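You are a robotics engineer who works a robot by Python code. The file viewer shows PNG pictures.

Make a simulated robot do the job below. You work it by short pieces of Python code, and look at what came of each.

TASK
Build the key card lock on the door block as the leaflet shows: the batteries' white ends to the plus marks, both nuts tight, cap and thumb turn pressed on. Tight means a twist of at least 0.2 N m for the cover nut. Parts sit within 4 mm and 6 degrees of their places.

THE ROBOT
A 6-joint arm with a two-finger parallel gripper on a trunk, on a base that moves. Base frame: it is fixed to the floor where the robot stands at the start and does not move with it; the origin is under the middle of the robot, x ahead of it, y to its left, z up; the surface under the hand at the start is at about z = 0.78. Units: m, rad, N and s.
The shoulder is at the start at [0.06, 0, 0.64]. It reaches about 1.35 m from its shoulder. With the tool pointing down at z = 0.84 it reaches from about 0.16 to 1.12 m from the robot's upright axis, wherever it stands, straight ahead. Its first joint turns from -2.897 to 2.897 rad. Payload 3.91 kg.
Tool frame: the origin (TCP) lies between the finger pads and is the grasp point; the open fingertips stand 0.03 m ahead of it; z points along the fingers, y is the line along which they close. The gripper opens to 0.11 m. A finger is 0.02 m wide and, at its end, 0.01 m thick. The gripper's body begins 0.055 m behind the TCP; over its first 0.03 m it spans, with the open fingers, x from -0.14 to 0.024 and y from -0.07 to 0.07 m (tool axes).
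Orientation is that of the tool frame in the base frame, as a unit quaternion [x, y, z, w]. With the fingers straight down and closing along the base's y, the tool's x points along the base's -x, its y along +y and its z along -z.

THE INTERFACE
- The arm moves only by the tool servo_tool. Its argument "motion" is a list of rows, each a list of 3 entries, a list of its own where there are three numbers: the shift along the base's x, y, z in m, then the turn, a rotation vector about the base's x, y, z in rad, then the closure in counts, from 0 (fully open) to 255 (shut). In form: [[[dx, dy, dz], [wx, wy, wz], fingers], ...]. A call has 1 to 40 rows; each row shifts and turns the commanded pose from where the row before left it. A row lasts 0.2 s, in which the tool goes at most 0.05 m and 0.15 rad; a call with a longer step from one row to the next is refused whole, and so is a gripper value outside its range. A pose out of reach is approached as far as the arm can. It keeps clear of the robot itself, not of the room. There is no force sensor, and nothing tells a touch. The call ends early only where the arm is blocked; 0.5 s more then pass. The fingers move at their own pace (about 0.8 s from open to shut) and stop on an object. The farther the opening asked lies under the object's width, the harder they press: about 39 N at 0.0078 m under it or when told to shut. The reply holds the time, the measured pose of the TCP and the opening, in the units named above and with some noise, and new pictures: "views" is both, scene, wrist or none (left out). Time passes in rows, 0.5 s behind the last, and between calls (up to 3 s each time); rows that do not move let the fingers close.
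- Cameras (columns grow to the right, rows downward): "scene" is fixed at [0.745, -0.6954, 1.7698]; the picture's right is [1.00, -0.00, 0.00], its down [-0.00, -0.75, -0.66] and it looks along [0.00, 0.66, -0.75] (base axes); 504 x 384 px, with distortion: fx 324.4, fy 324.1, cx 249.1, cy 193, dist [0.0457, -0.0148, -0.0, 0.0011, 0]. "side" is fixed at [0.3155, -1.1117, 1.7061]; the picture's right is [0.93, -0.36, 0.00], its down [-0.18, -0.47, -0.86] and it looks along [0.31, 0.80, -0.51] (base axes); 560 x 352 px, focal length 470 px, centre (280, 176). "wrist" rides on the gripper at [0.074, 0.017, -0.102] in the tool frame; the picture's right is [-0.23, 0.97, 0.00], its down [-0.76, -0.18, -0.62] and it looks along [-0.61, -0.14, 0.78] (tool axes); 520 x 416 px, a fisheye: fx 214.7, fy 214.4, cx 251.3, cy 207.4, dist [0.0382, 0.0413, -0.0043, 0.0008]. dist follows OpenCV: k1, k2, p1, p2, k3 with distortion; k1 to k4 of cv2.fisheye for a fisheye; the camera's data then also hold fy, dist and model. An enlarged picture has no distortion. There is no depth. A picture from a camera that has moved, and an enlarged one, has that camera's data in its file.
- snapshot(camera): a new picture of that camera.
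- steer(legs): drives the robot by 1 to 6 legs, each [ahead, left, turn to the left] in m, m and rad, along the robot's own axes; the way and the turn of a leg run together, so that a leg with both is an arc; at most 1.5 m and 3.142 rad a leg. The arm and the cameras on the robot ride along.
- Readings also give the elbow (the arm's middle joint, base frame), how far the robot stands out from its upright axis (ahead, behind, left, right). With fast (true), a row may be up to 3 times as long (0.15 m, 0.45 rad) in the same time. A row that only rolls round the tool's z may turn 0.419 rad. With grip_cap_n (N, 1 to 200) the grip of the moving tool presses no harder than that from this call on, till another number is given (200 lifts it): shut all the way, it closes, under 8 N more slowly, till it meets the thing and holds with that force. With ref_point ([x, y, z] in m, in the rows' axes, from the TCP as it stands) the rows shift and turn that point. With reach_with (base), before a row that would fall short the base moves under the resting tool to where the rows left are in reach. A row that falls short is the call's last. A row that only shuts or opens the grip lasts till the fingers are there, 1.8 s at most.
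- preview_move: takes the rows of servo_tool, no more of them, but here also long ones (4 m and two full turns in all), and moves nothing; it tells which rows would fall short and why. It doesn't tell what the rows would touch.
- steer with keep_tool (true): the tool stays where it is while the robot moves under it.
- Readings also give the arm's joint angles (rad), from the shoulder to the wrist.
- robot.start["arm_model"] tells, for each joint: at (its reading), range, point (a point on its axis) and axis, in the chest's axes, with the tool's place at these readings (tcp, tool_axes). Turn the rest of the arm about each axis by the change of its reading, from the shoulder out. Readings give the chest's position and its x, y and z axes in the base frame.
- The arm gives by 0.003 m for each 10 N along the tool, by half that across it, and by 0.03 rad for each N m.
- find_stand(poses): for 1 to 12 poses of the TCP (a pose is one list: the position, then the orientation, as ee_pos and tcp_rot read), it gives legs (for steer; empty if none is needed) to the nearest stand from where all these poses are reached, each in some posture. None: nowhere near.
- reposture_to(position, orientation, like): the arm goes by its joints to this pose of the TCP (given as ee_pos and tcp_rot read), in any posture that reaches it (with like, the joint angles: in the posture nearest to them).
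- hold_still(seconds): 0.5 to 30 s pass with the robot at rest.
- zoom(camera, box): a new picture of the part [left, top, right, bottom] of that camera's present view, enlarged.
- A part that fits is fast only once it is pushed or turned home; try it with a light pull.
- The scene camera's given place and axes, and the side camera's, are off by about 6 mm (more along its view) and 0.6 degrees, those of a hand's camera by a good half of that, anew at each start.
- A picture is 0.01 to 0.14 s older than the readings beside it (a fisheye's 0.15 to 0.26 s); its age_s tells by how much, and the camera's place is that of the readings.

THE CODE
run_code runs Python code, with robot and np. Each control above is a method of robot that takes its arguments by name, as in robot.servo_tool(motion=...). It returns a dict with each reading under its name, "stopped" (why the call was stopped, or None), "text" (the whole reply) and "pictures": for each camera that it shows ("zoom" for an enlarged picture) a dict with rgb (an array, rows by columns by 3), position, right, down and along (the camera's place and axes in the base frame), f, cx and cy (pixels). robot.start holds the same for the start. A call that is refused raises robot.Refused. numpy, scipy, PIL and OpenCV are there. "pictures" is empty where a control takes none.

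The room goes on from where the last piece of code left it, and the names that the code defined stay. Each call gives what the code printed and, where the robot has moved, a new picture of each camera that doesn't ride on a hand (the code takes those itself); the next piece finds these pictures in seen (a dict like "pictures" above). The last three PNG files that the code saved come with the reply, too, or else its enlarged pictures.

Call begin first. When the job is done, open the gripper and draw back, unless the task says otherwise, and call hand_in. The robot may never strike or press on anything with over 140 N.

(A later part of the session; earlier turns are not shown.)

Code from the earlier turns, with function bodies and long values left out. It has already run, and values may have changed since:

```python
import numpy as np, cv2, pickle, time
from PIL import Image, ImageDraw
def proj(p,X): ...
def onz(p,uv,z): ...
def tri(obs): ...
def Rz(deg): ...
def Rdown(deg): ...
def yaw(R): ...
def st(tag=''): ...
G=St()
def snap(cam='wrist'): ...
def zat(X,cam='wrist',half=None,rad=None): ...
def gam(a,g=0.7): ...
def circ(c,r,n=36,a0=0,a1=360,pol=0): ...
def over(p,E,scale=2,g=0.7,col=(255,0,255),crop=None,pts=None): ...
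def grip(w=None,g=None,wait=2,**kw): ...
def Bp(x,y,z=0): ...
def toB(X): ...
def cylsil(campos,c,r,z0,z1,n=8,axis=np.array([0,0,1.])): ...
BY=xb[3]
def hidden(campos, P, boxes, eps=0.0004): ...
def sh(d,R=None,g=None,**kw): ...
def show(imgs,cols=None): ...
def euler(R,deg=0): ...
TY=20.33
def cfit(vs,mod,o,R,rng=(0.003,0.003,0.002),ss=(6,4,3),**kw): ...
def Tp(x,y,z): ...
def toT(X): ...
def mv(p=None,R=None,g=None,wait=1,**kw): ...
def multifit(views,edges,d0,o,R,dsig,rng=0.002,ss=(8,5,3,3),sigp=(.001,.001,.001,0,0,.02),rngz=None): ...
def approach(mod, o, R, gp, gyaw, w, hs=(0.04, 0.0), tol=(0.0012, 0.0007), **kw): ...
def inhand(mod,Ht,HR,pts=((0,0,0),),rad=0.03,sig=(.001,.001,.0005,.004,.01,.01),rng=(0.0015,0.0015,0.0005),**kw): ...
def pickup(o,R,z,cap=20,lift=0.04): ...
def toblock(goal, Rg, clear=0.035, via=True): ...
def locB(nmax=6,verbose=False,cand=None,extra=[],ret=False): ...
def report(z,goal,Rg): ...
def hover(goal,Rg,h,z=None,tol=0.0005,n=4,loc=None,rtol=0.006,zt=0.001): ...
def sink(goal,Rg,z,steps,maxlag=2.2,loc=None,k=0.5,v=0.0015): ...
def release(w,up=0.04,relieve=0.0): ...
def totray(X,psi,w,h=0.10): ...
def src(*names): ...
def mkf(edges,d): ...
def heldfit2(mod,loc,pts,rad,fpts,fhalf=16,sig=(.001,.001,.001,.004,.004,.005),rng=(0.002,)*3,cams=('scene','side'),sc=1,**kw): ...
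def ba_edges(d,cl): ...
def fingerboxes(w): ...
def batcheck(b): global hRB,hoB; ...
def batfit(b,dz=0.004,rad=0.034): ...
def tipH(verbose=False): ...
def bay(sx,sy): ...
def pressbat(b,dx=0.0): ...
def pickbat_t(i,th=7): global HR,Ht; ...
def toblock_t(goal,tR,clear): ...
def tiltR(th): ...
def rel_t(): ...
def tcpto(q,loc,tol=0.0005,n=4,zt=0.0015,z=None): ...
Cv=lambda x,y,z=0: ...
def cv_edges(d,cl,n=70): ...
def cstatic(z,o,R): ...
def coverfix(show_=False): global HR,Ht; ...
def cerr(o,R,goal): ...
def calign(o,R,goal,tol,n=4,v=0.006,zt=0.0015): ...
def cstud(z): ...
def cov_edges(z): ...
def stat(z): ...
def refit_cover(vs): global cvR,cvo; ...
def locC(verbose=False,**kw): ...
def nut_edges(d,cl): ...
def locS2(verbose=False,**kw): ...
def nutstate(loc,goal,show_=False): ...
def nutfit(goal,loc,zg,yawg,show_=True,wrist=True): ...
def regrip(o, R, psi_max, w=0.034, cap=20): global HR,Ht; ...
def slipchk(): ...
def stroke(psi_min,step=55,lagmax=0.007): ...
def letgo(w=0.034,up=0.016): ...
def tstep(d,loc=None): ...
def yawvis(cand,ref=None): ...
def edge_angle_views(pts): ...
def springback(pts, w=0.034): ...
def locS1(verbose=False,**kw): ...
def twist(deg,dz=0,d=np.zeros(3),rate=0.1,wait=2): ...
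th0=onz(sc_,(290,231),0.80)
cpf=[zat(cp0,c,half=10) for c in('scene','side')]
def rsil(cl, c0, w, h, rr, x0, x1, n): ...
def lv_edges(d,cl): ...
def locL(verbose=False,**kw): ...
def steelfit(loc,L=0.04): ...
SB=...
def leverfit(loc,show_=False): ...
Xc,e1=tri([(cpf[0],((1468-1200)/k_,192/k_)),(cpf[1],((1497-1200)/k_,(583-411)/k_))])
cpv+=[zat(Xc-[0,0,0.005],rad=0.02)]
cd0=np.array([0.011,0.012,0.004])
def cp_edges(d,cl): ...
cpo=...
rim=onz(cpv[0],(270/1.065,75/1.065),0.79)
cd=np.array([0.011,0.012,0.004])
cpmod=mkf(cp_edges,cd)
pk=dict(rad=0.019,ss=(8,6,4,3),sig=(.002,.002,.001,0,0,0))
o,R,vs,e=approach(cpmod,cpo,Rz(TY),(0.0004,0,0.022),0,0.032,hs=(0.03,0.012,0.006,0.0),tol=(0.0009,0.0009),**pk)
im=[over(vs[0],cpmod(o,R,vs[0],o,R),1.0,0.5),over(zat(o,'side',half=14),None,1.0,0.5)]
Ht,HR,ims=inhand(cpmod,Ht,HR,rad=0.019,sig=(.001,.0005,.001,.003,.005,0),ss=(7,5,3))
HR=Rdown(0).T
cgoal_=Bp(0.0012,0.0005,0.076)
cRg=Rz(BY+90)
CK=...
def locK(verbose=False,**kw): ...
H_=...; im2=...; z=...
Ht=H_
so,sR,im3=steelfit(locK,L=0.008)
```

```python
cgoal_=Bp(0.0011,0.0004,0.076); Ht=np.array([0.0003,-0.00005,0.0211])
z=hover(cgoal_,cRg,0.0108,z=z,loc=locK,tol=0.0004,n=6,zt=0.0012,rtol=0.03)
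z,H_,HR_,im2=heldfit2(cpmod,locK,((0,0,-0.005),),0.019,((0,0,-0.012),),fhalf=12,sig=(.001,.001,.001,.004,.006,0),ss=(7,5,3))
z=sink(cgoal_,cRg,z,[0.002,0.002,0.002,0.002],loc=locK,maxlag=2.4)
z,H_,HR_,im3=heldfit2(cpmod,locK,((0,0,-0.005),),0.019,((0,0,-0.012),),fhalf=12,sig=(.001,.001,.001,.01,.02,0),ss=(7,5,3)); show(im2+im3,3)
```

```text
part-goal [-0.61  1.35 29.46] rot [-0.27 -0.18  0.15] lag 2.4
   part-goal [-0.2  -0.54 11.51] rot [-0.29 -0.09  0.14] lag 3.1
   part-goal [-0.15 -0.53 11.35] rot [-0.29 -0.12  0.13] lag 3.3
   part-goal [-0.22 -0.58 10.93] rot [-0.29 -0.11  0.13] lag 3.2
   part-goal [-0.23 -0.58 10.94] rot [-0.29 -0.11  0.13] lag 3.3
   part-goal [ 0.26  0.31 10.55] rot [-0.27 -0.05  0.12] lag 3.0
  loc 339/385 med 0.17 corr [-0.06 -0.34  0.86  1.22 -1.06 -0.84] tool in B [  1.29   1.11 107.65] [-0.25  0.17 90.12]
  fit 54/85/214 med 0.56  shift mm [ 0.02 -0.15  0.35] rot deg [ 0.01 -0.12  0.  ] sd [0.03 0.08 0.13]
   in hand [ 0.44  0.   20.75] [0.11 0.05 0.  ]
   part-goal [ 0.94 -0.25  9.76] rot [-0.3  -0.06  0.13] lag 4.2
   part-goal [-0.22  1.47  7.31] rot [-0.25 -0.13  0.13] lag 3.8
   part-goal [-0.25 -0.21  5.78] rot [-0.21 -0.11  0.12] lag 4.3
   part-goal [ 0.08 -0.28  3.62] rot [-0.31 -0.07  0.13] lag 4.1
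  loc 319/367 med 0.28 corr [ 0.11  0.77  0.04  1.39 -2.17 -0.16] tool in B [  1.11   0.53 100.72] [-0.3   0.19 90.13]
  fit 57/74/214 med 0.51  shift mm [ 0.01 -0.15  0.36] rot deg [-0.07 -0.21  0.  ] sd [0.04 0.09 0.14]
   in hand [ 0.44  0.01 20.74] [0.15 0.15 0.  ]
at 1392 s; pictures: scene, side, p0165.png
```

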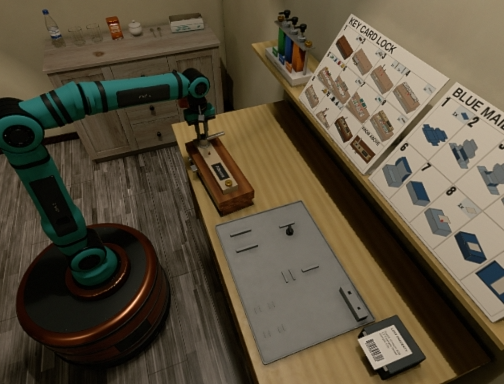

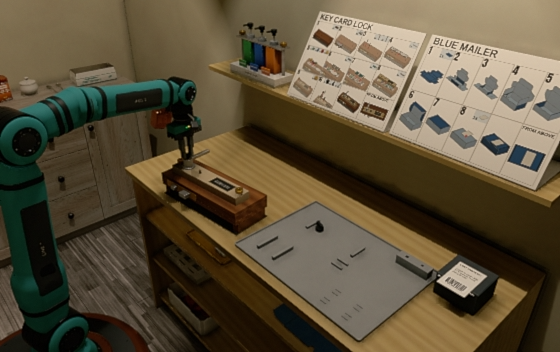

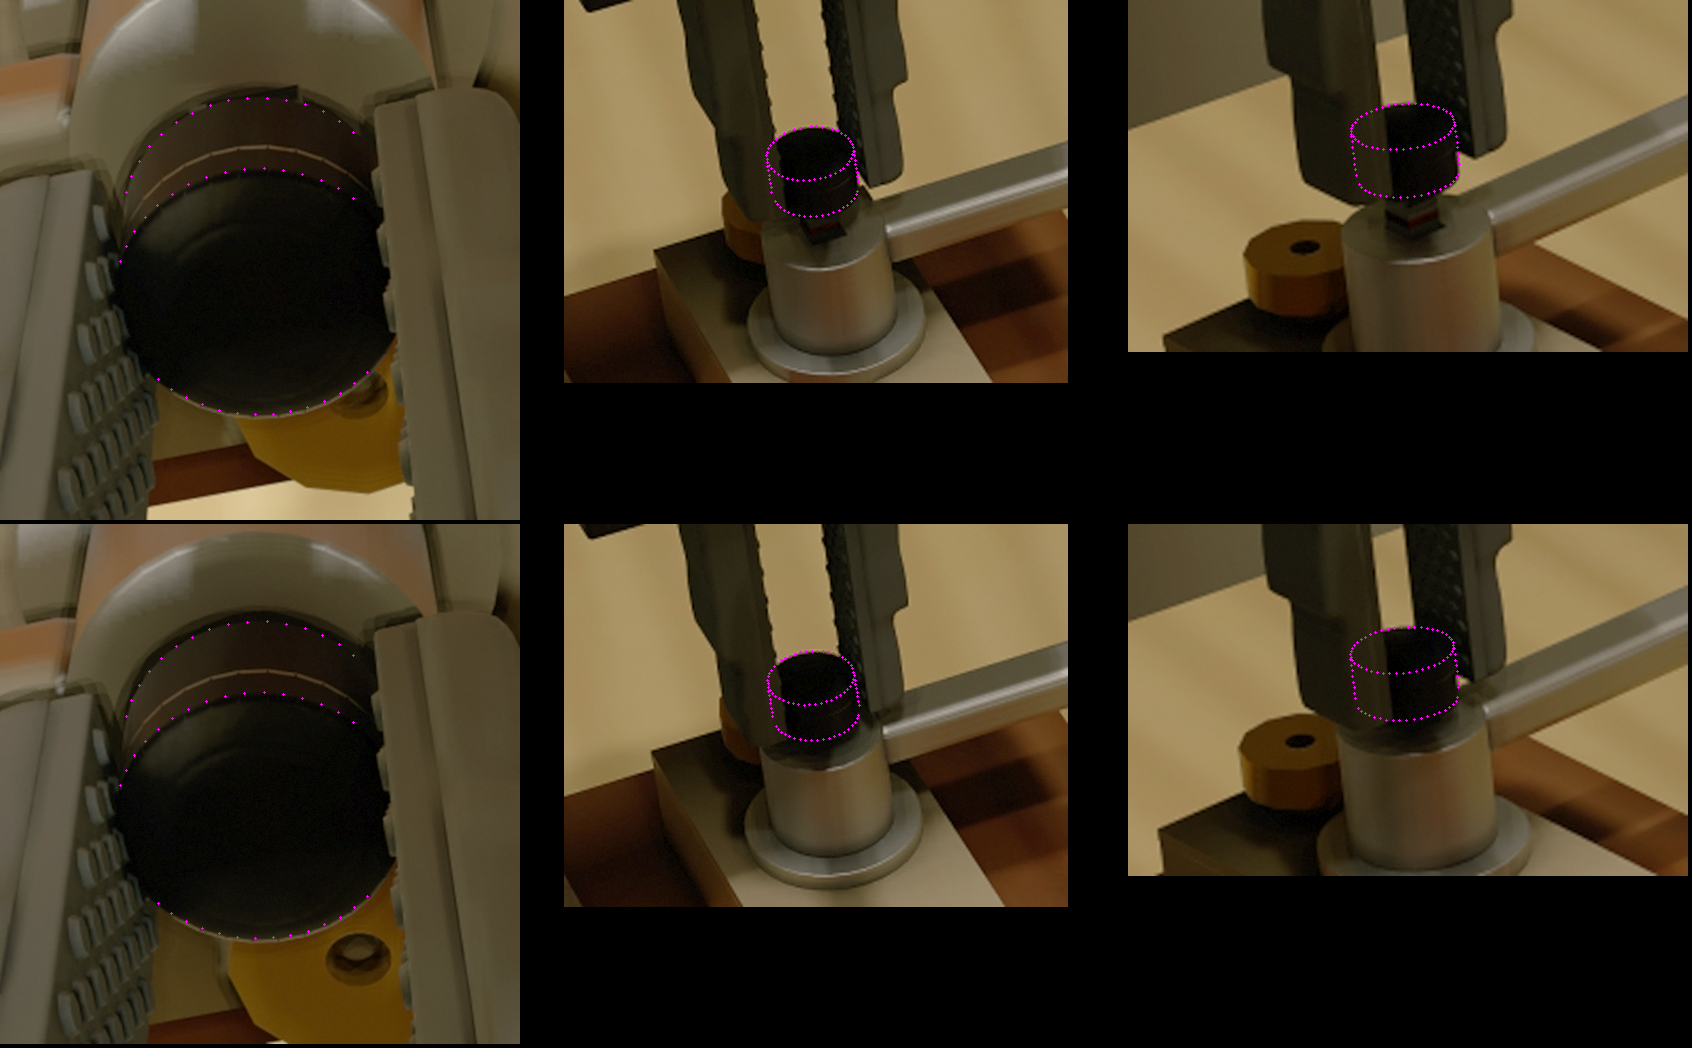

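```python
Ht=np.array([0.0004,0,0.0208])
grip(g=255,grip_cap_n=39,wait=1); G.maxlag=0.016
z=locK(); z=sink(cgoal_,cRg,z,[0.0015]*8,loc=locK,maxlag=7,k=0.3)
z,H_,HR_,im3=heldfit2(cpmod,locK,((0,0,-0.005),),0.019,((0,0,-0.012),),fhalf=12,sig=(.001,.001,.001,.01,.02,0),rng=(0.002,0.002,0.003),ss=(7,5,3)); show(im3,3)
Ht=H_; report(z,cgoal_,cRg)
```

```text
part-goal [-0.12 -0.53  2.66] rot [-0.3   0.01  0.1 ] lag 4.3
   part-goal [0.03 0.1  0.72] rot [-0.29 -0.01  0.13] lag 3.9
   part-goal [ 0.31 -0.23 -0.71] rot [-0.3  -0.1   0.15] lag 4.0
   part-goal [-0.44 -0.04 -0.87] rot [-0.32 -0.05  0.12] lag 5.3
   part-goal [ 0.14 -0.33 -1.17] rot [-0.28 -0.2   0.16] lag 6.5
   part-goal [ 0.34  0.57 -0.84] rot [-0.05 -0.    0.14] lag 8.3
   part-goal [-0.46 -0.36 -0.86] rot [ 0.05 -0.13  0.14] lag 9.8
   part-goal [-0.75 -0.53 -0.99] rot [ 0.01 -0.23  0.14] lag 11.2
   stopped: lag
  loc 307/353 med 0.24 corr [ 0.33 -0.47  0.19  1.61 -1.44 -0.74] tool in B [ 0.27  0.27 95.82] [-0.17 -0.19 90.14]
  fit 48/72/214 med 0.51  shift mm [ 0.02 -0.34  0.42] rot deg [0.13 0.03 0.  ] sd [0.04 0.11 0.18]
   in hand [ 0.49  0.02 20.63] [ 0.03 -0.13  0.  ]
   part-goal [-0.77 -0.62 -0.81] rot [ 0.01 -0.23  0.14] lag 11.2
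at 1401 s; pictures: scene, side, p0166.png
```

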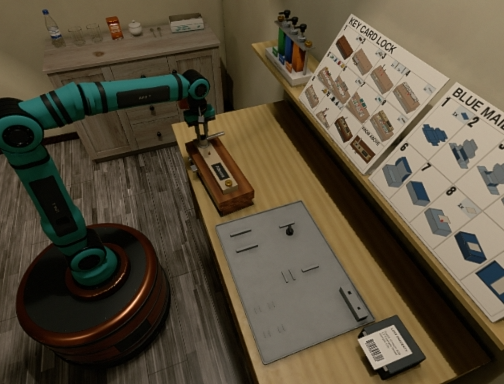

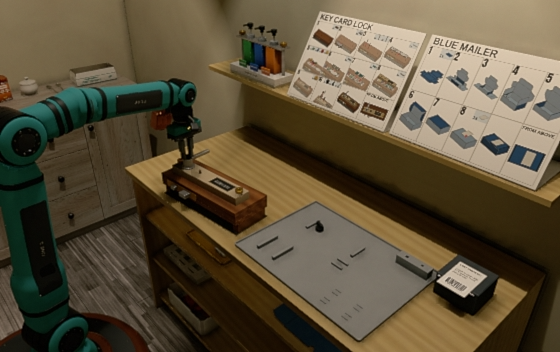

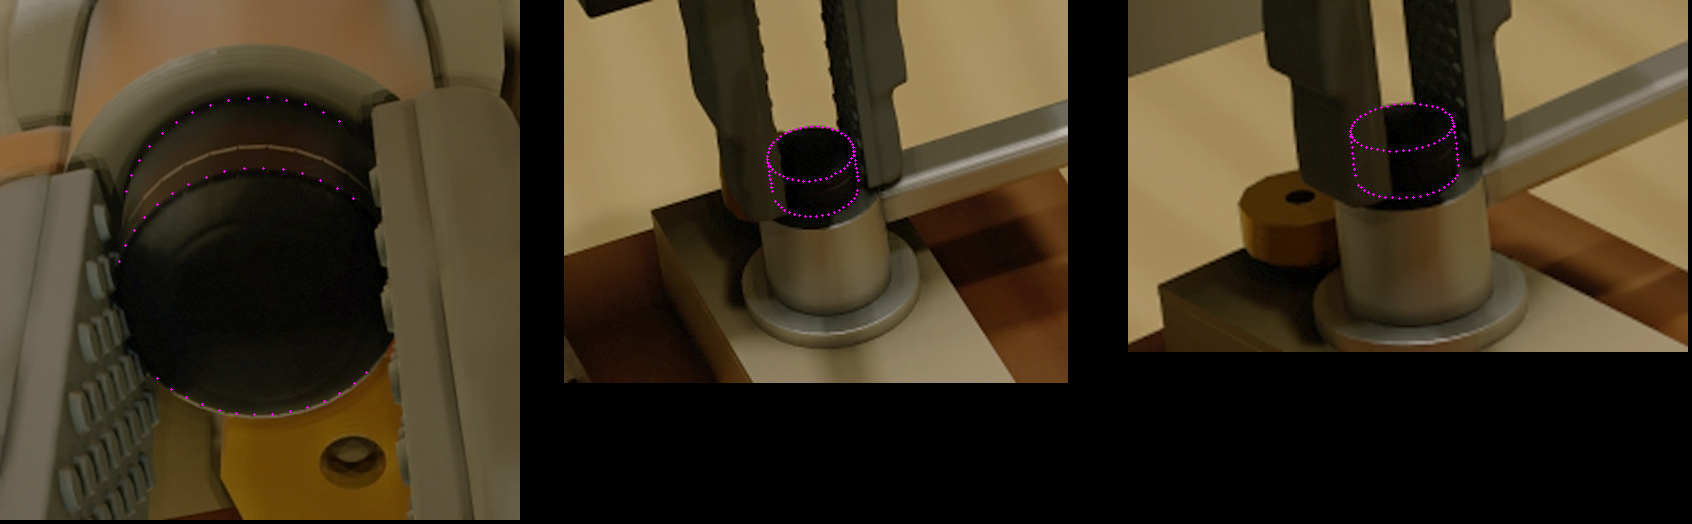

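```python
import linecache,re
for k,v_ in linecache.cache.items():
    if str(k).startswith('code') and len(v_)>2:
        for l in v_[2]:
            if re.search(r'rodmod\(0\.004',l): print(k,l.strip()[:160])
sh([0,0,0.007],v=0.002,wait=1); z=locK(); report(z,cgoal_,cRg); ims=[]
for d in (0.0025,0.002,0.002,0.002):
    sh([0,0,d],v=0.0015,wait=2); z=locK(); e=report(z,cgoal_,cRg); ims.append(over(zat(Bp(0,0,0.066),'side',half=9),None,0.8,0.45))
    if (z['tp']-G.cp)[2]<-0.001: break
show(ims,4)
```

```text
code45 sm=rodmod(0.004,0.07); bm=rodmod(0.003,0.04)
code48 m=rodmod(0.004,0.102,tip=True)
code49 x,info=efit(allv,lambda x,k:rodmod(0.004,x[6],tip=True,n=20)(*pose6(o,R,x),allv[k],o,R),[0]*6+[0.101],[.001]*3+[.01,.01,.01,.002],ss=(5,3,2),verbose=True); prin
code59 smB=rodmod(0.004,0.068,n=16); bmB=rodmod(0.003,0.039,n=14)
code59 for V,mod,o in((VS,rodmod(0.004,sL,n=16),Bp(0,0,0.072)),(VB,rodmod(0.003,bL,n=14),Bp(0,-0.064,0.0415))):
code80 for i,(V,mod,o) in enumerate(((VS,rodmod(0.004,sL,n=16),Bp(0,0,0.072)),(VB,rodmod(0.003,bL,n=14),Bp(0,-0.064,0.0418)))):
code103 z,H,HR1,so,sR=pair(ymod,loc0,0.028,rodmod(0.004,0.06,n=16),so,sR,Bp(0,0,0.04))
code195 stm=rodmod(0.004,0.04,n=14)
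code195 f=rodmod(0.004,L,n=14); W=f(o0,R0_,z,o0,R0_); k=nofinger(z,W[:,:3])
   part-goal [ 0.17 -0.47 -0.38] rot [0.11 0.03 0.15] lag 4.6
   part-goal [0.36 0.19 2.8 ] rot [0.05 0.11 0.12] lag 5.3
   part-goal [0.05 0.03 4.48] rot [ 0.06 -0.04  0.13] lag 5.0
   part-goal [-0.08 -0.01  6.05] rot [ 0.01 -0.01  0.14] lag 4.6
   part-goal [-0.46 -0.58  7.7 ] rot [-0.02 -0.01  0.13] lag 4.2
at 1408 s; pictures: scene, side, p0167.png
```

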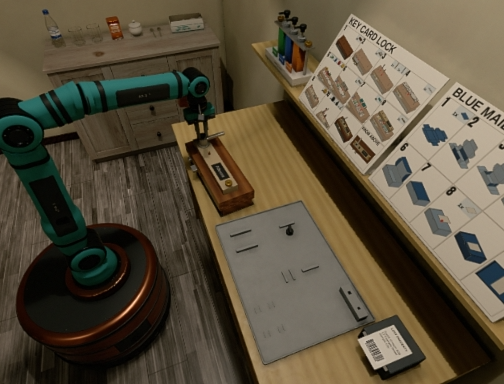

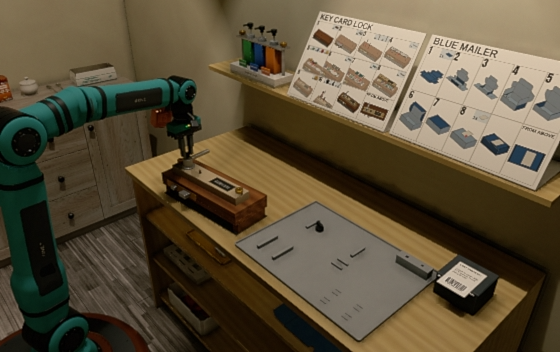

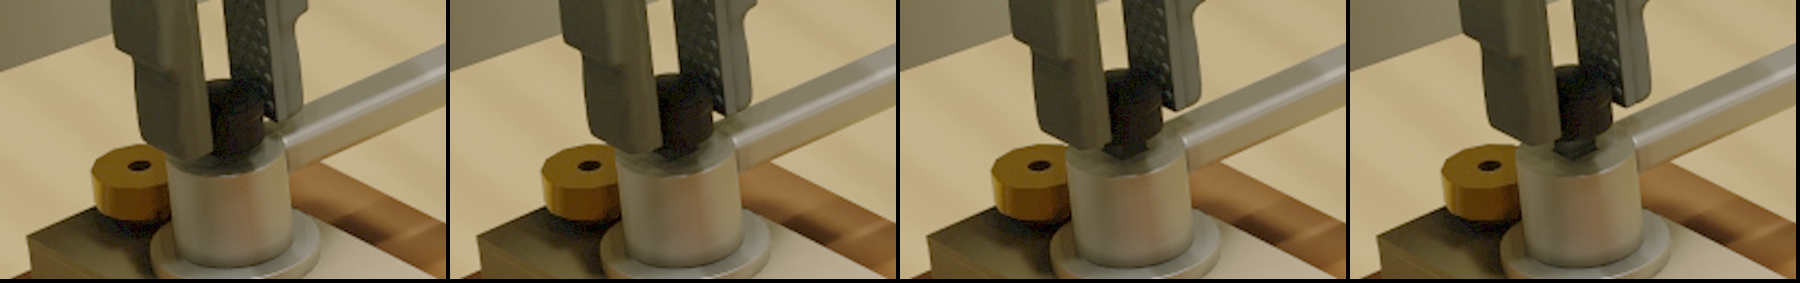

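```python
def avgz(X,cam,half,n=6):
    vs=[zat(X,cam,half=half) for _ in range(n)]; p=dict(vs[0]); p['rgb']=np.mean([v['rgb'].astype(float) for v in vs],0).astype(np.uint8); p.pop('lin',None); return p
A=[avgz(Bp(0.001,0,0.066),c,h) for c,h in(('side',6),('scene',5),('wrist',20))]
band=np.array([Bp(0.001-0.004,0.0004-0.004,zz) for zz in(0.063,0.0665)])
show([over(a,None,1.2,0.45,pts=band) for a in A]+[over(a,None,1.2,0.45) for a in A],3)
```

```text
at 1408 s; pictures: p0168.png
```

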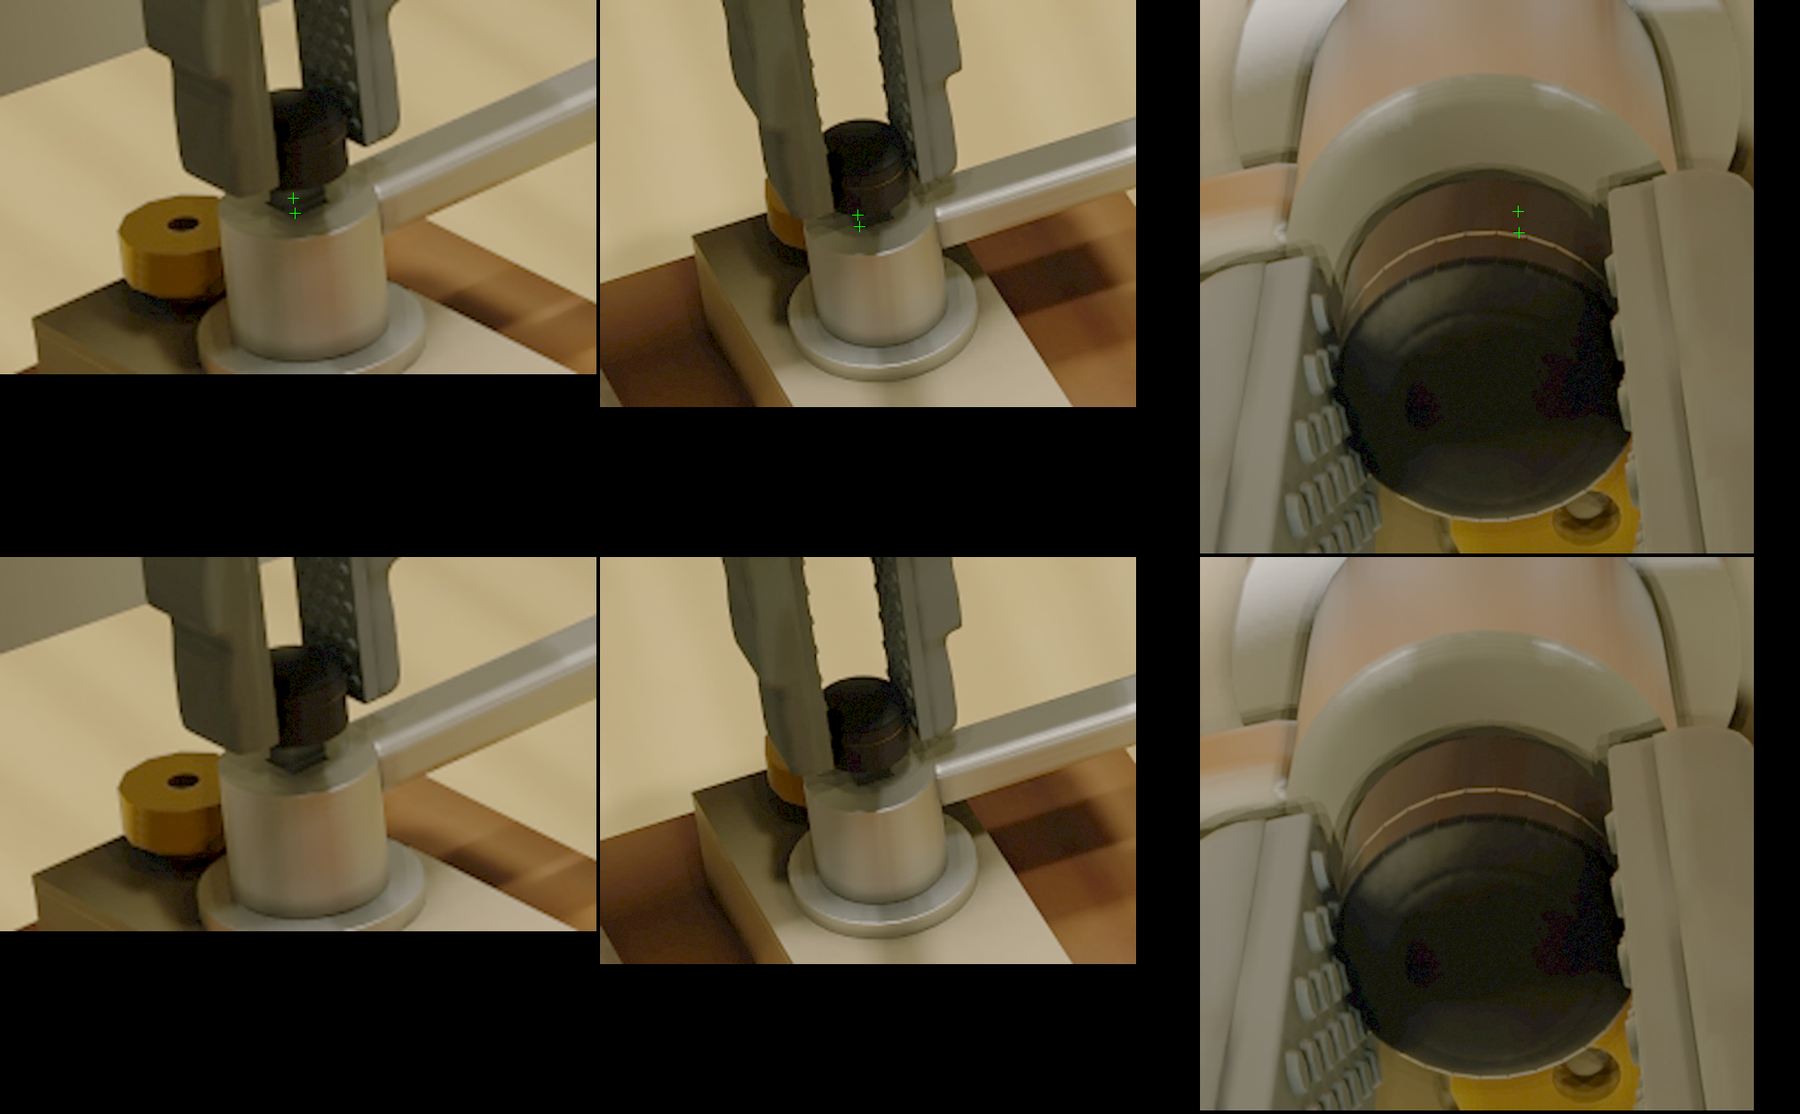

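```python
def faceprof(p,zs):
    out=[]
    for zz in zs:
        P=np.array([Bp(0.001+x,0.0004-0.004,zz) for x in np.linspace(-0.0035,0.002,8)]); uv=proj(p,P).astype(np.float32)
        c=cv2.remap(p['rgb'].astype(np.float32),uv[None,:,0],uv[None,:,1],cv2.INTER_LINEAR)[0].mean(0); out.append('%.1f:%d/%d/%d'%(zz*1000,*c))
    return out
print(faceprof(A[0],np.arange(0.063,0.0705,0.00075)))
old=[np.array(Image.open(f).convert('RGB')) for f in('p0164.png','p0165.png')]
crop=lambda a,x,y:cv2.resize(gam(a[y-60:y+60,x-80:x+80],0.7),None,fx=3.5,fy=3.5,interpolation=cv2.INTER_CUBIC)
now=zat(Bp(0.001,0,0.066),'side',half=12); u,v=proj(now,Bp(0.001,0,0.068))[0]
show([crop(old[0],1425,290),crop(old[1],1412,205),crop(gam(now['rgb'],0.7),int(u),int(v))],3)
```

```text
['63.0:1/1/0', '63.8:2/2/1', '64.5:2/2/0', '65.2:2/2/0', '66.0:3/3/1', '66.8:4/4/1', '67.5:3/2/1', '68.2:2/1/0', '69.0:2/1/0', '69.8:2/1/0']
at 1408 s; pictures: p0169.png
```

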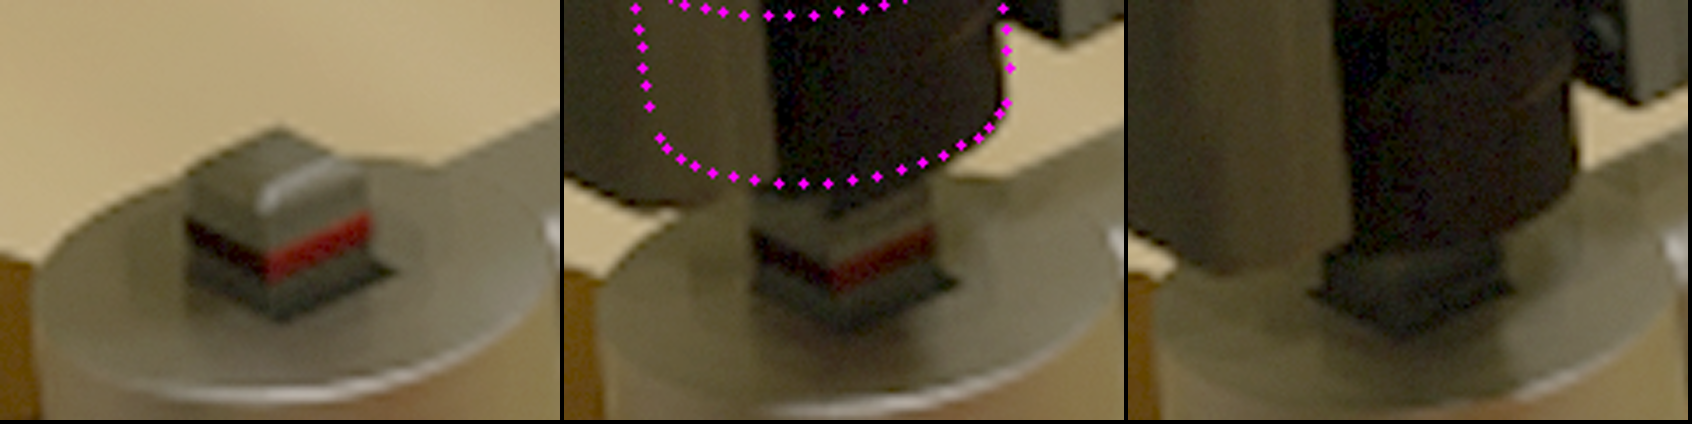

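```python
cgoal_=Bp(0.0008,0.0003,0.076)
z=locK(); z=sink(cgoal_,cRg,z,[0.002,0.002,0.002,0.0015,0.0015],loc=locK,maxlag=2.5,k=0.4)
```

```text
part-goal [ 0.08 -0.07  7.33] rot [ 0.02 -0.    0.11] lag 5.8
   part-goal [ 0.53 -0.54  4.65] rot [0.01 0.06 0.13] lag 5.2
   part-goal [-0.65 -0.18  2.16] rot [ 0.02 -0.03  0.12] lag 4.7
   part-goal [ 0.62  0.09 -0.11] rot [-0.08  0.11  0.14] lag 3.9
   part-goal [ 0.27  0.64 -0.53] rot [-0.08 -0.13  0.16] lag 5.0
at 1414 s; pictures: scene, side, 4331_zoom.png, 4332_zoom.png, 4333_zoom.png
```

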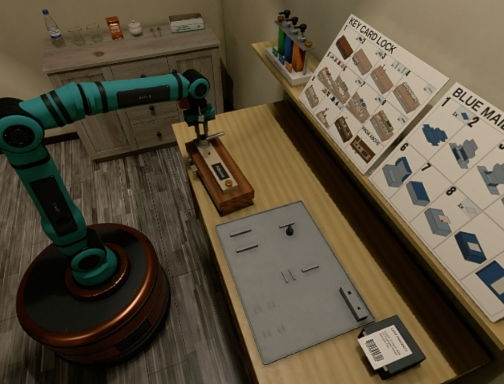

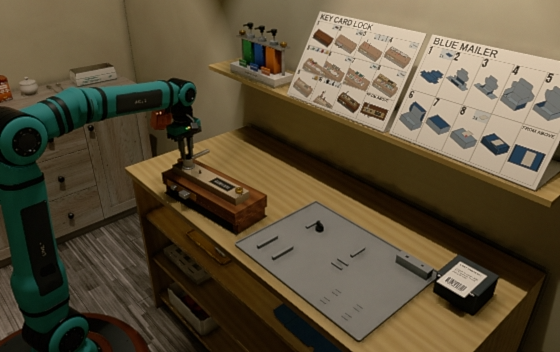

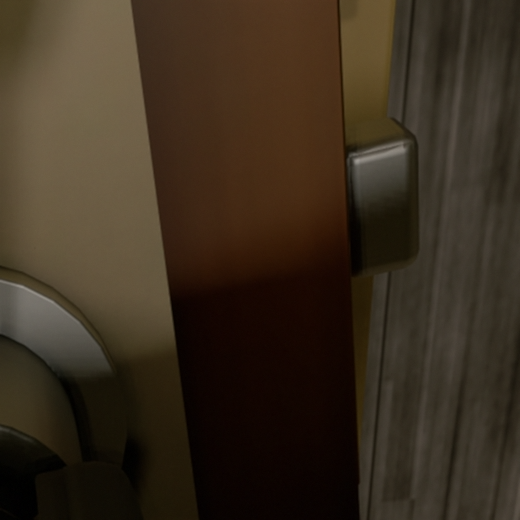

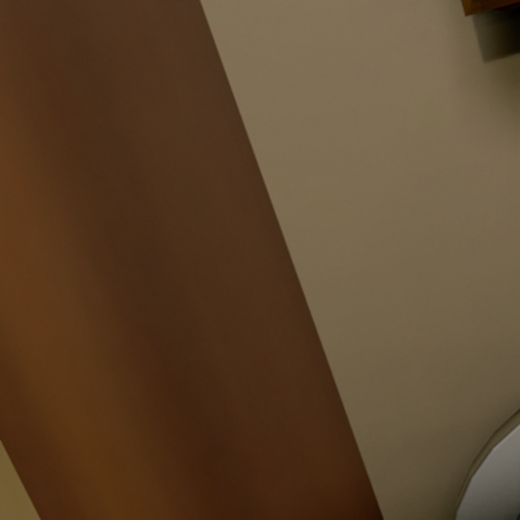

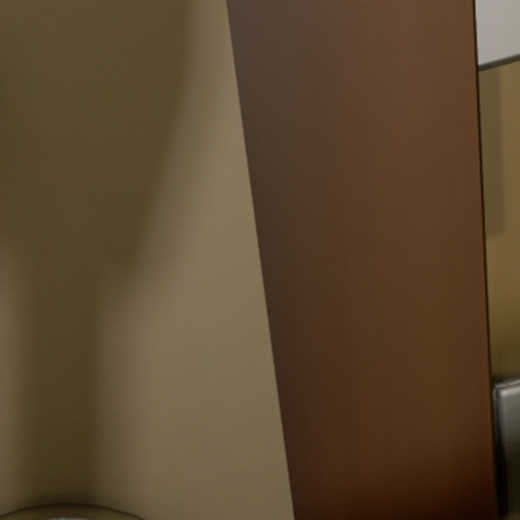

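```python
z=sink(cgoal_,cRg,z,[0.003,0.003,0.003],loc=locK,maxlag=9.5,k=0.0)
sh([0,0,0.0095],v=0.002,wait=1); G.maxlag=0.0075
release(0.031,up=0.06); G.heldbox=None
SB.append(([-0.0105,-0.0105,0.06],[0.012,0.0115,0.075]))
def capfit(loc):
    o=Bp(0.001,0.0003,0.075); vs,ex=loc(True,ret=True,extra=[zat(o-[0,0,0.005],rad=0.019)]); V=ex+[zat(o-[0,0,0.008],c,half=12) for c in('scene','side')]
    o,R,info=cfit(V,cpmod,o,Rz(BY),rng=(0.002,0.002,0.002),sig=(.001,.001,.001,.01,.01,0),ss=(7,5,3)); print('cap',np.round(toB(o)*1000,2),euler(R,BY))
    return o,R,[over(v,cpmod(o,R,v,o,R),1,0.55) for v in V]
cpo2,_,im=capfit(locK); lvo,lvR,im2=leverfit(locK); show(im+im2[1:],3)
```

```text
part-goal [-0.57  0.58 -0.33] rot [-0.   -0.16  0.12] lag 8.2
   part-goal [-0.37  0.78 -0.39] rot [ 0.04 -0.14  0.12] lag 11.1
   part-goal [ 0.23 -0.37 -0.59] rot [ 0.21 -0.1   0.17] lag 13.9
  loc 393/497 med 0.23 corr [-1.07  0.18 -0.14  1.66 -1.7  -0.88] tool in B [  2.06   1.7  155.72] [-0.23  0.09 90.13]
  fit 136/222/252 med 0.69  shift mm [ 0.03 -0.01  0.13] rot deg [-0.23 -0.08  0.  ] sd [0.03 0.05 0.07]
cap [-0.43  0.73 75.38] [-0.24  0.03  0.  ]
  loc 393/498 med 0.23 corr [-1.07  0.18 -0.14  1.66 -1.65 -0.87] tool in B [  2.06   1.7  155.72] [-0.23  0.09 90.13]
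  fit 234/367/585 med 0.63  shift mm [-0.1   0.24 -0.68] rot deg [-0.21  0.03  0.08] sd [0.04 0.05 0.07]
lever [ 0.46  1.15 62.32] [-0.18  0.12  0.08]
at 1424 s; pictures: scene, side, p0170.png
```

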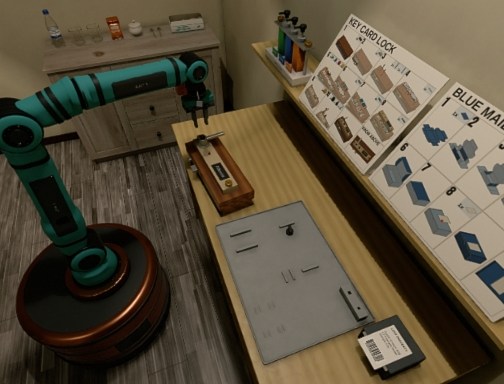

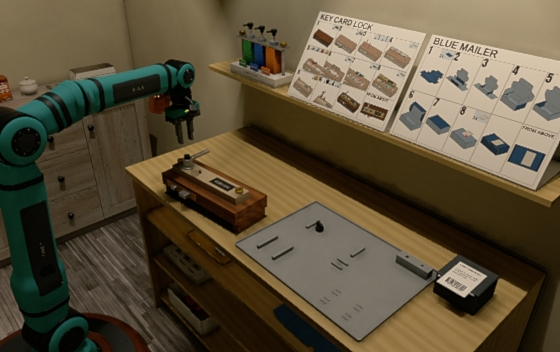

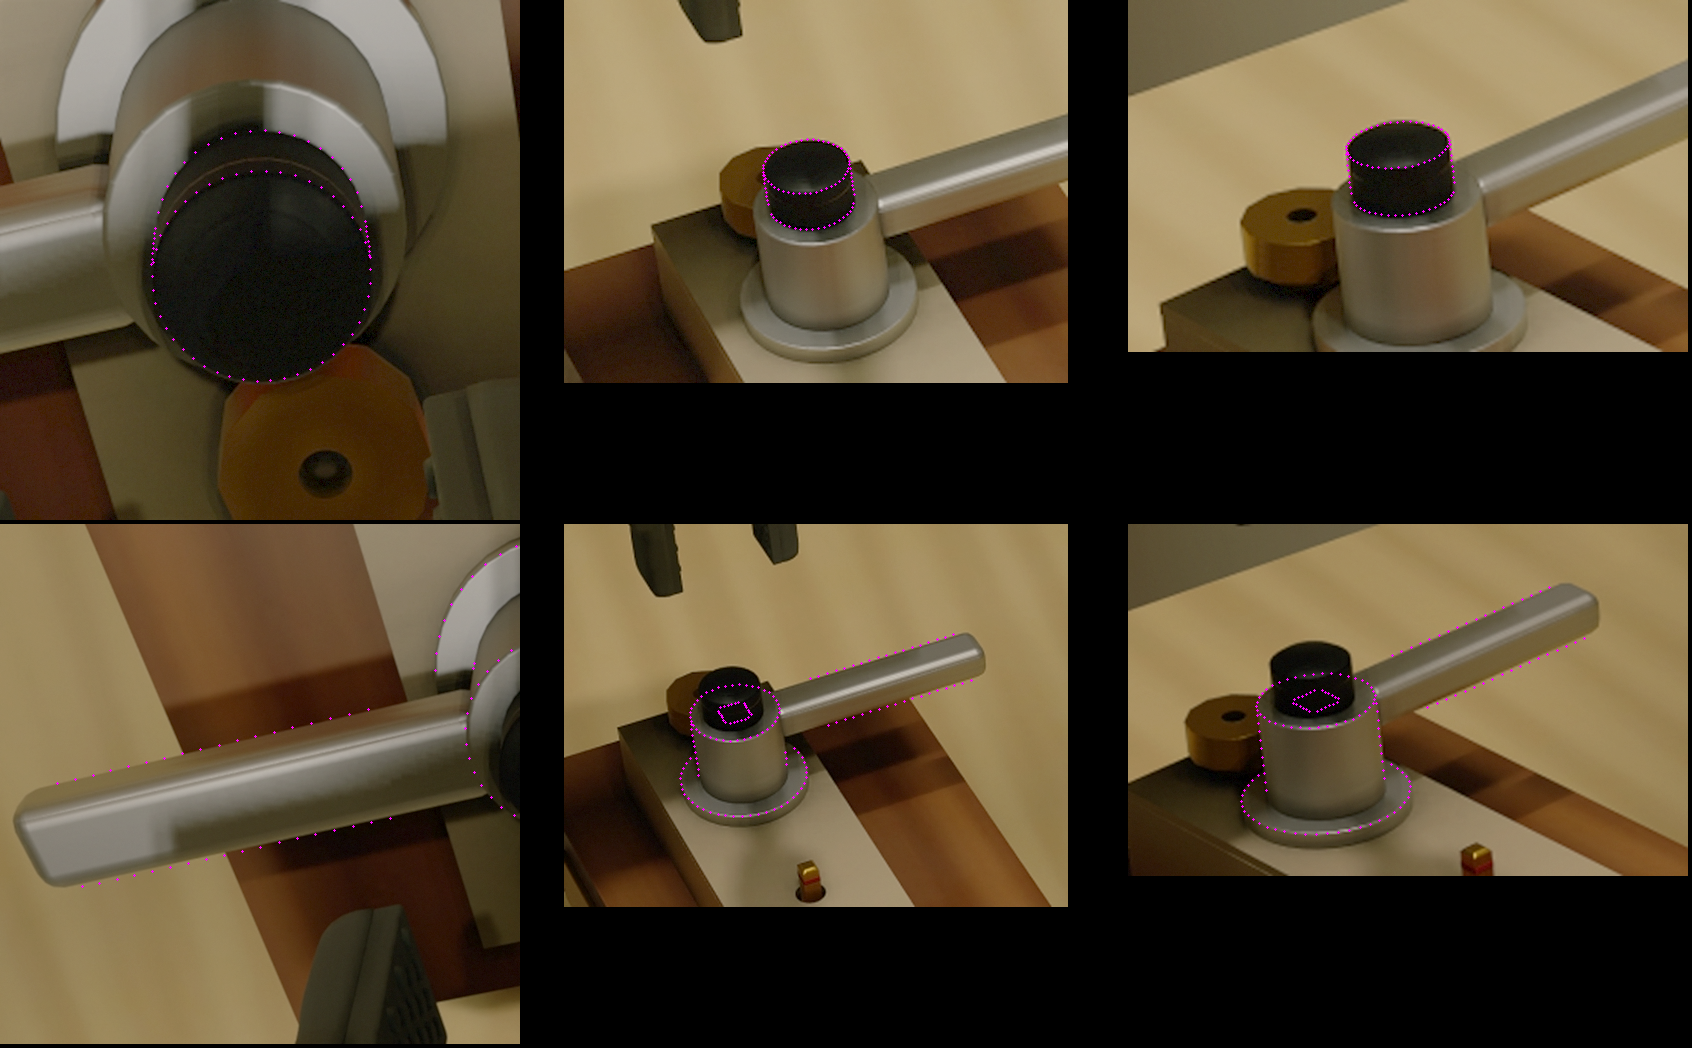

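```python
print(th0, toT(th0), G.pos, yaw(G.cR))
totray(th0,TY,0.04,h=0.10)
st()
z1=zat(th0+[0,0,0.0],rad=0.035); 
b=snap('wrist')
show([z1['rgb'],b['rgb']],2)
```

```text
[ 0.8783 -0.0217  0.8   ] [ 0.1548 -0.0378  0.8   ] [0.5424 0.348  1.0237] 116.6974903593412
 pos [ 0.8774 -0.0191  0.9003] err mm [-0.9  2.6  2.3] yaw 20.98 roterr mrad [-3.  4. 11.] w 0.0407 q7 -0.39
at 1431 s; pictures: scene, side, p0171.png
```

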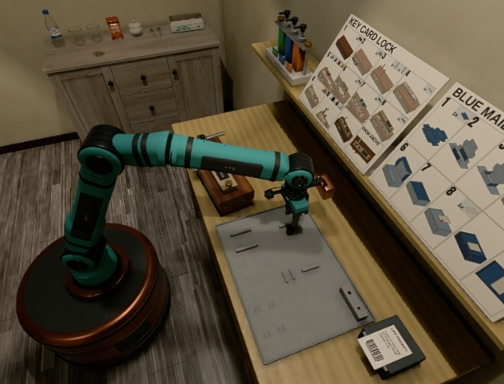

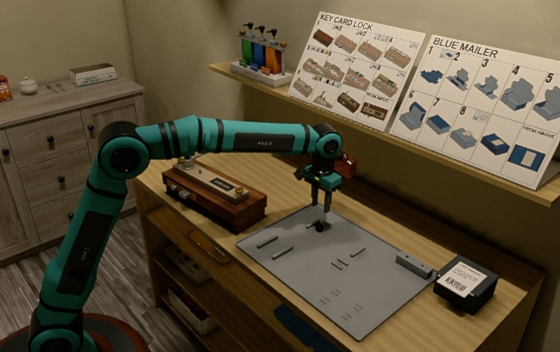

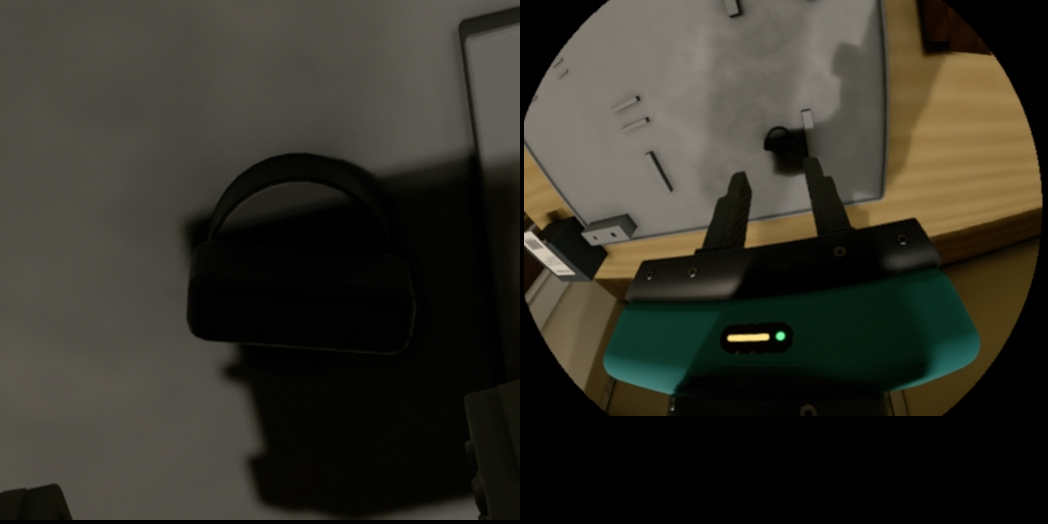

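```python
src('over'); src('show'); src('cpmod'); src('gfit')
def gam(im,g=0.5): return (255*(im/255.)**g).astype(np.uint8)
c=th0+[0,0,0.0]
zs=[zat(c,rad=0.028),zat(c,'scene',half=12),zat(c,'side',half=14)]
show([gam(z['rgb'],0.45) for z in zs],2)
```

```text
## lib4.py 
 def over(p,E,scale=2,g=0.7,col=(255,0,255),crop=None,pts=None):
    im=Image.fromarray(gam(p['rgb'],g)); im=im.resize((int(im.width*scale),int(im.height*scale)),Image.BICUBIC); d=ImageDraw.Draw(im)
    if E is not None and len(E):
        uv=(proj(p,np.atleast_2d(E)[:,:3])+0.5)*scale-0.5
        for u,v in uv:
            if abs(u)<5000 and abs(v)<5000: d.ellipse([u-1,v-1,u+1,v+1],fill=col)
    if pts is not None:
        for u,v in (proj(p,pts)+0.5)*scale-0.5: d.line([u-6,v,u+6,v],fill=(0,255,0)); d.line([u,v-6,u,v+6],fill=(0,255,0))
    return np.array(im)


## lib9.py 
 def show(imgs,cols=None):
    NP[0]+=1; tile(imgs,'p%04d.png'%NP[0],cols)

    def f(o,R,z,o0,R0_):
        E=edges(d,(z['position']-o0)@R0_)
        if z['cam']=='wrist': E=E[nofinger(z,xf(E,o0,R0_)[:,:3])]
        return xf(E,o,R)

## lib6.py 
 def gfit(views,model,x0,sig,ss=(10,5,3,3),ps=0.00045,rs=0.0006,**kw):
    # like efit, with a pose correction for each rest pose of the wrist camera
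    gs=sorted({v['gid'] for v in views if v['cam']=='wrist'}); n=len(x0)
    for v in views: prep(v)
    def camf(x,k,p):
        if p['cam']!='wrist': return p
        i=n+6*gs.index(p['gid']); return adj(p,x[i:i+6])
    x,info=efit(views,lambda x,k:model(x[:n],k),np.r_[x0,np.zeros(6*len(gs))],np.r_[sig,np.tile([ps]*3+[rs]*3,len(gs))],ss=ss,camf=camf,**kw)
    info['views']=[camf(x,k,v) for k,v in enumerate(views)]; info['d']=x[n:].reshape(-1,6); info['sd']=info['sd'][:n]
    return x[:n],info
at 1431 s; pictures: p0172.png
```

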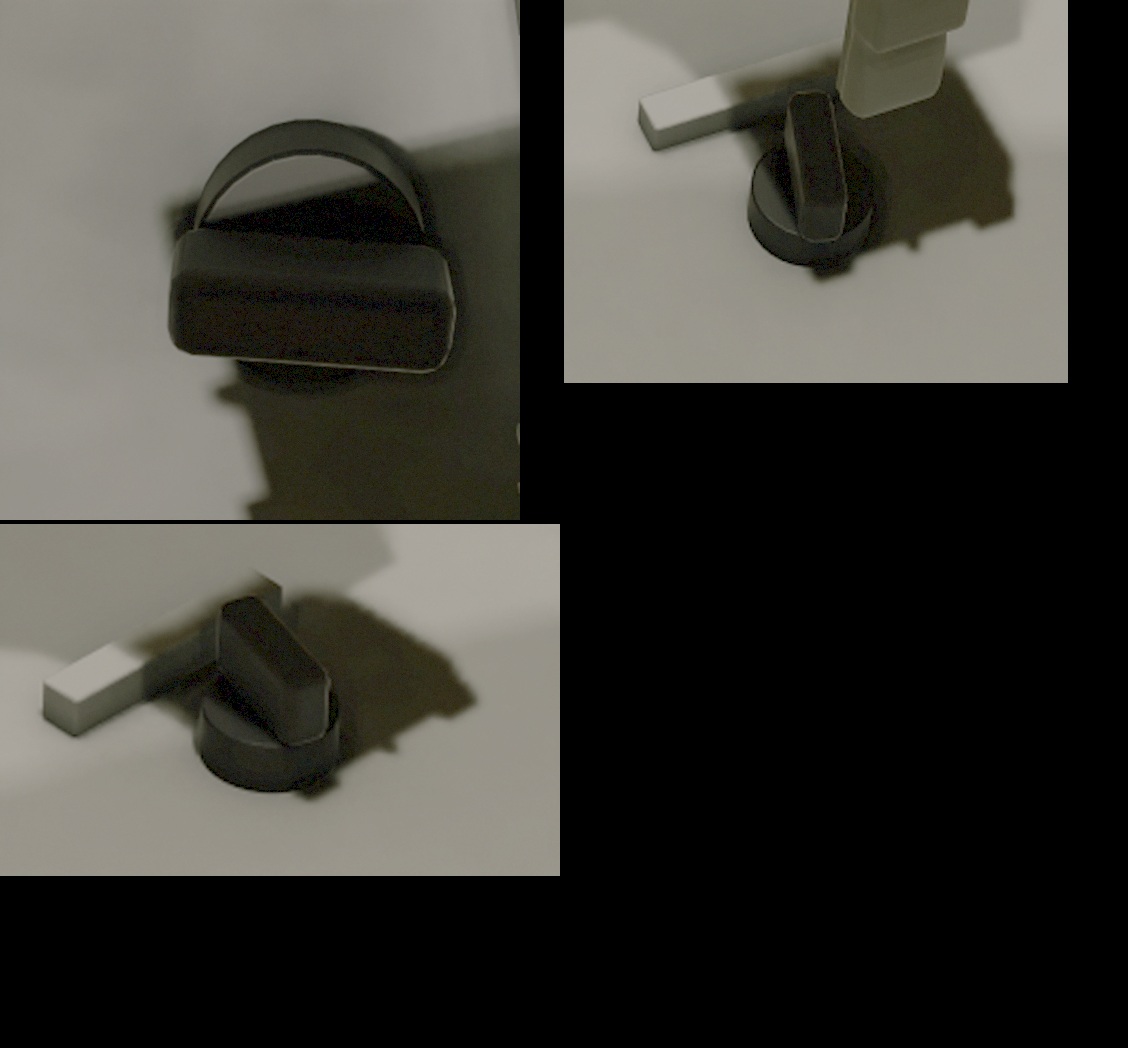

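```python
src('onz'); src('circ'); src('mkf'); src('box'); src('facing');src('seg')
zw,zsn,zsd=zs
fl=0.7857
# wrist: base bottom rim far point, base top rim etc.
for nm,uv,z in [('bl top L',(180,325),fl+0.028),('bl top R',(447,340),fl+0.028)]:
    print(nm,np.round(toT(onz(zw,uv,z))*1000,1))
for nm,uv in [('scene top N',(808-564,95)),('scene top S',(822-564,205))]:
    print(nm,np.round(toT(onz(zsn,uv,fl+0.028))*1000,1))
for nm,uv in [('side top N',(238,600-524)),('side top S',(312,683-524))]:
    print(nm,np.round(toT(onz(zsd,uv,fl+0.028))*1000,1))
print(toT(tri([(zw,(445,335)),(zsn,(808-564,96)),(zsd,(238,600-524))])))
print(toT(tri([(zw,(180,322)),(zsn,(822-564,205)),(zsd,(312,683-524))])))
```

```text
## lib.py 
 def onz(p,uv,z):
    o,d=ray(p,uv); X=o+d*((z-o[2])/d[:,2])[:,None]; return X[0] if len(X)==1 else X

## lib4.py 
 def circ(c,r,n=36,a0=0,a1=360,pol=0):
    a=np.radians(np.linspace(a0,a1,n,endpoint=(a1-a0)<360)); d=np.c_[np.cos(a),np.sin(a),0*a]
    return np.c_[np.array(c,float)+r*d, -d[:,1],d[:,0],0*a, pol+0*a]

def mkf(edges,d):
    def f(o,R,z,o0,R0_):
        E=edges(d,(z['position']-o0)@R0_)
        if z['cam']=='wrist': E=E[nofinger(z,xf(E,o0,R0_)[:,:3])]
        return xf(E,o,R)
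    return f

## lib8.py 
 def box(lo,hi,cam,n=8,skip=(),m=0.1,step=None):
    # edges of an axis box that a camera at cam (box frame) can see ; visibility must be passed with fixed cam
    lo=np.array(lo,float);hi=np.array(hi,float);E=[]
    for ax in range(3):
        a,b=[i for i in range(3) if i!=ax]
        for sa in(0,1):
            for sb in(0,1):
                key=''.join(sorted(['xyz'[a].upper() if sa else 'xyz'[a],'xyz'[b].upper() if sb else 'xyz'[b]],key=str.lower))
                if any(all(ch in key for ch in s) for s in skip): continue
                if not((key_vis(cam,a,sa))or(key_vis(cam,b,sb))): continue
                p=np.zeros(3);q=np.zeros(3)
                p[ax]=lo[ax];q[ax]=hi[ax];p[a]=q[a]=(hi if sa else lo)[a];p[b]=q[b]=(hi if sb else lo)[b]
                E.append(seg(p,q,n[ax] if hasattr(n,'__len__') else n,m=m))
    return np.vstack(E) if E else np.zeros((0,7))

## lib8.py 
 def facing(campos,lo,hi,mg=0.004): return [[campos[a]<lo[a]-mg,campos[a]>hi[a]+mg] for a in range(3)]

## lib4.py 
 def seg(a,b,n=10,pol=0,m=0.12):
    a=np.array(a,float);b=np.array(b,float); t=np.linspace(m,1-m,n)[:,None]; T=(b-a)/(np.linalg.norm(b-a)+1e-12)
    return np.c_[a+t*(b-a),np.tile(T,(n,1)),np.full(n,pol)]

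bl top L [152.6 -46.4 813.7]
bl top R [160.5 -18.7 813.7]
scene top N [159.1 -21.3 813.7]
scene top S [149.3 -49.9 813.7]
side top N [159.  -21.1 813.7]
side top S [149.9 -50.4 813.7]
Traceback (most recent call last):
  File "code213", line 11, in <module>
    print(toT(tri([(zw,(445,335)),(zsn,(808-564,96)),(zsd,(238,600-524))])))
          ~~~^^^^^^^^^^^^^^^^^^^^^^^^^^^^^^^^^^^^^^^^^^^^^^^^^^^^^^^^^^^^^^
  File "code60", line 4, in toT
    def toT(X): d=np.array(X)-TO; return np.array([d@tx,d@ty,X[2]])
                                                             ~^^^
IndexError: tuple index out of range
at 1431 s; pictures: none, as the robot has not moved
```

```python
o_t=Tp(0.1548,-0.0355,fl); R_t=Rz(TY+72)
views_t=[zw,zsn,zsd]
mv(o_t+[0,0,0.10],TY+72,w=0.14,wait=3)
z2=zat(o_t+[0,0,0.014],rad=0.026); views_t.append(z2)
mv(o_t+[0,0,0.075],TY+72,v=0.02,wait=3)
z3=zat(o_t+[0,0,0.014],rad=0.026); views_t.append(z3)
def thedges(d,cl):
    r,h,a,t,H,rr=d
    E=[]
    an=np.degrees(np.arctan2(cl[1],cl[0]))
    E.append(circ([0,0,0],r,16,an-75,an+75))
    C=circ([0,0,h],r,48); 
    # not hidden by the blade
    hid=hidden(cl,C[:,:3],[([-a-0.0005,-t-0.0005,h-0.001],[a+0.0005,t+0.0005,H+0.0005])],eps=0) | (np.abs(C[:,1])<t+0.001)
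    E.append(C[~hid])
    return np.vstack(E)
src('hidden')
show([gam(z['rgb'],0.45) for z in (z2,z3)],2)
```

```text
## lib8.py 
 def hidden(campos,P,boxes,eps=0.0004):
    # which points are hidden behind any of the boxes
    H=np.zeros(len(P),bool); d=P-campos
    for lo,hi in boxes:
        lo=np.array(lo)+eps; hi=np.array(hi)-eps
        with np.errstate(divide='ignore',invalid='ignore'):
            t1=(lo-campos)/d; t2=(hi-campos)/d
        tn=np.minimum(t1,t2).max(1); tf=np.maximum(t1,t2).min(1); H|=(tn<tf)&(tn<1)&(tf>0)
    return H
at 1435 s; pictures: scene, side, p0173.png
```

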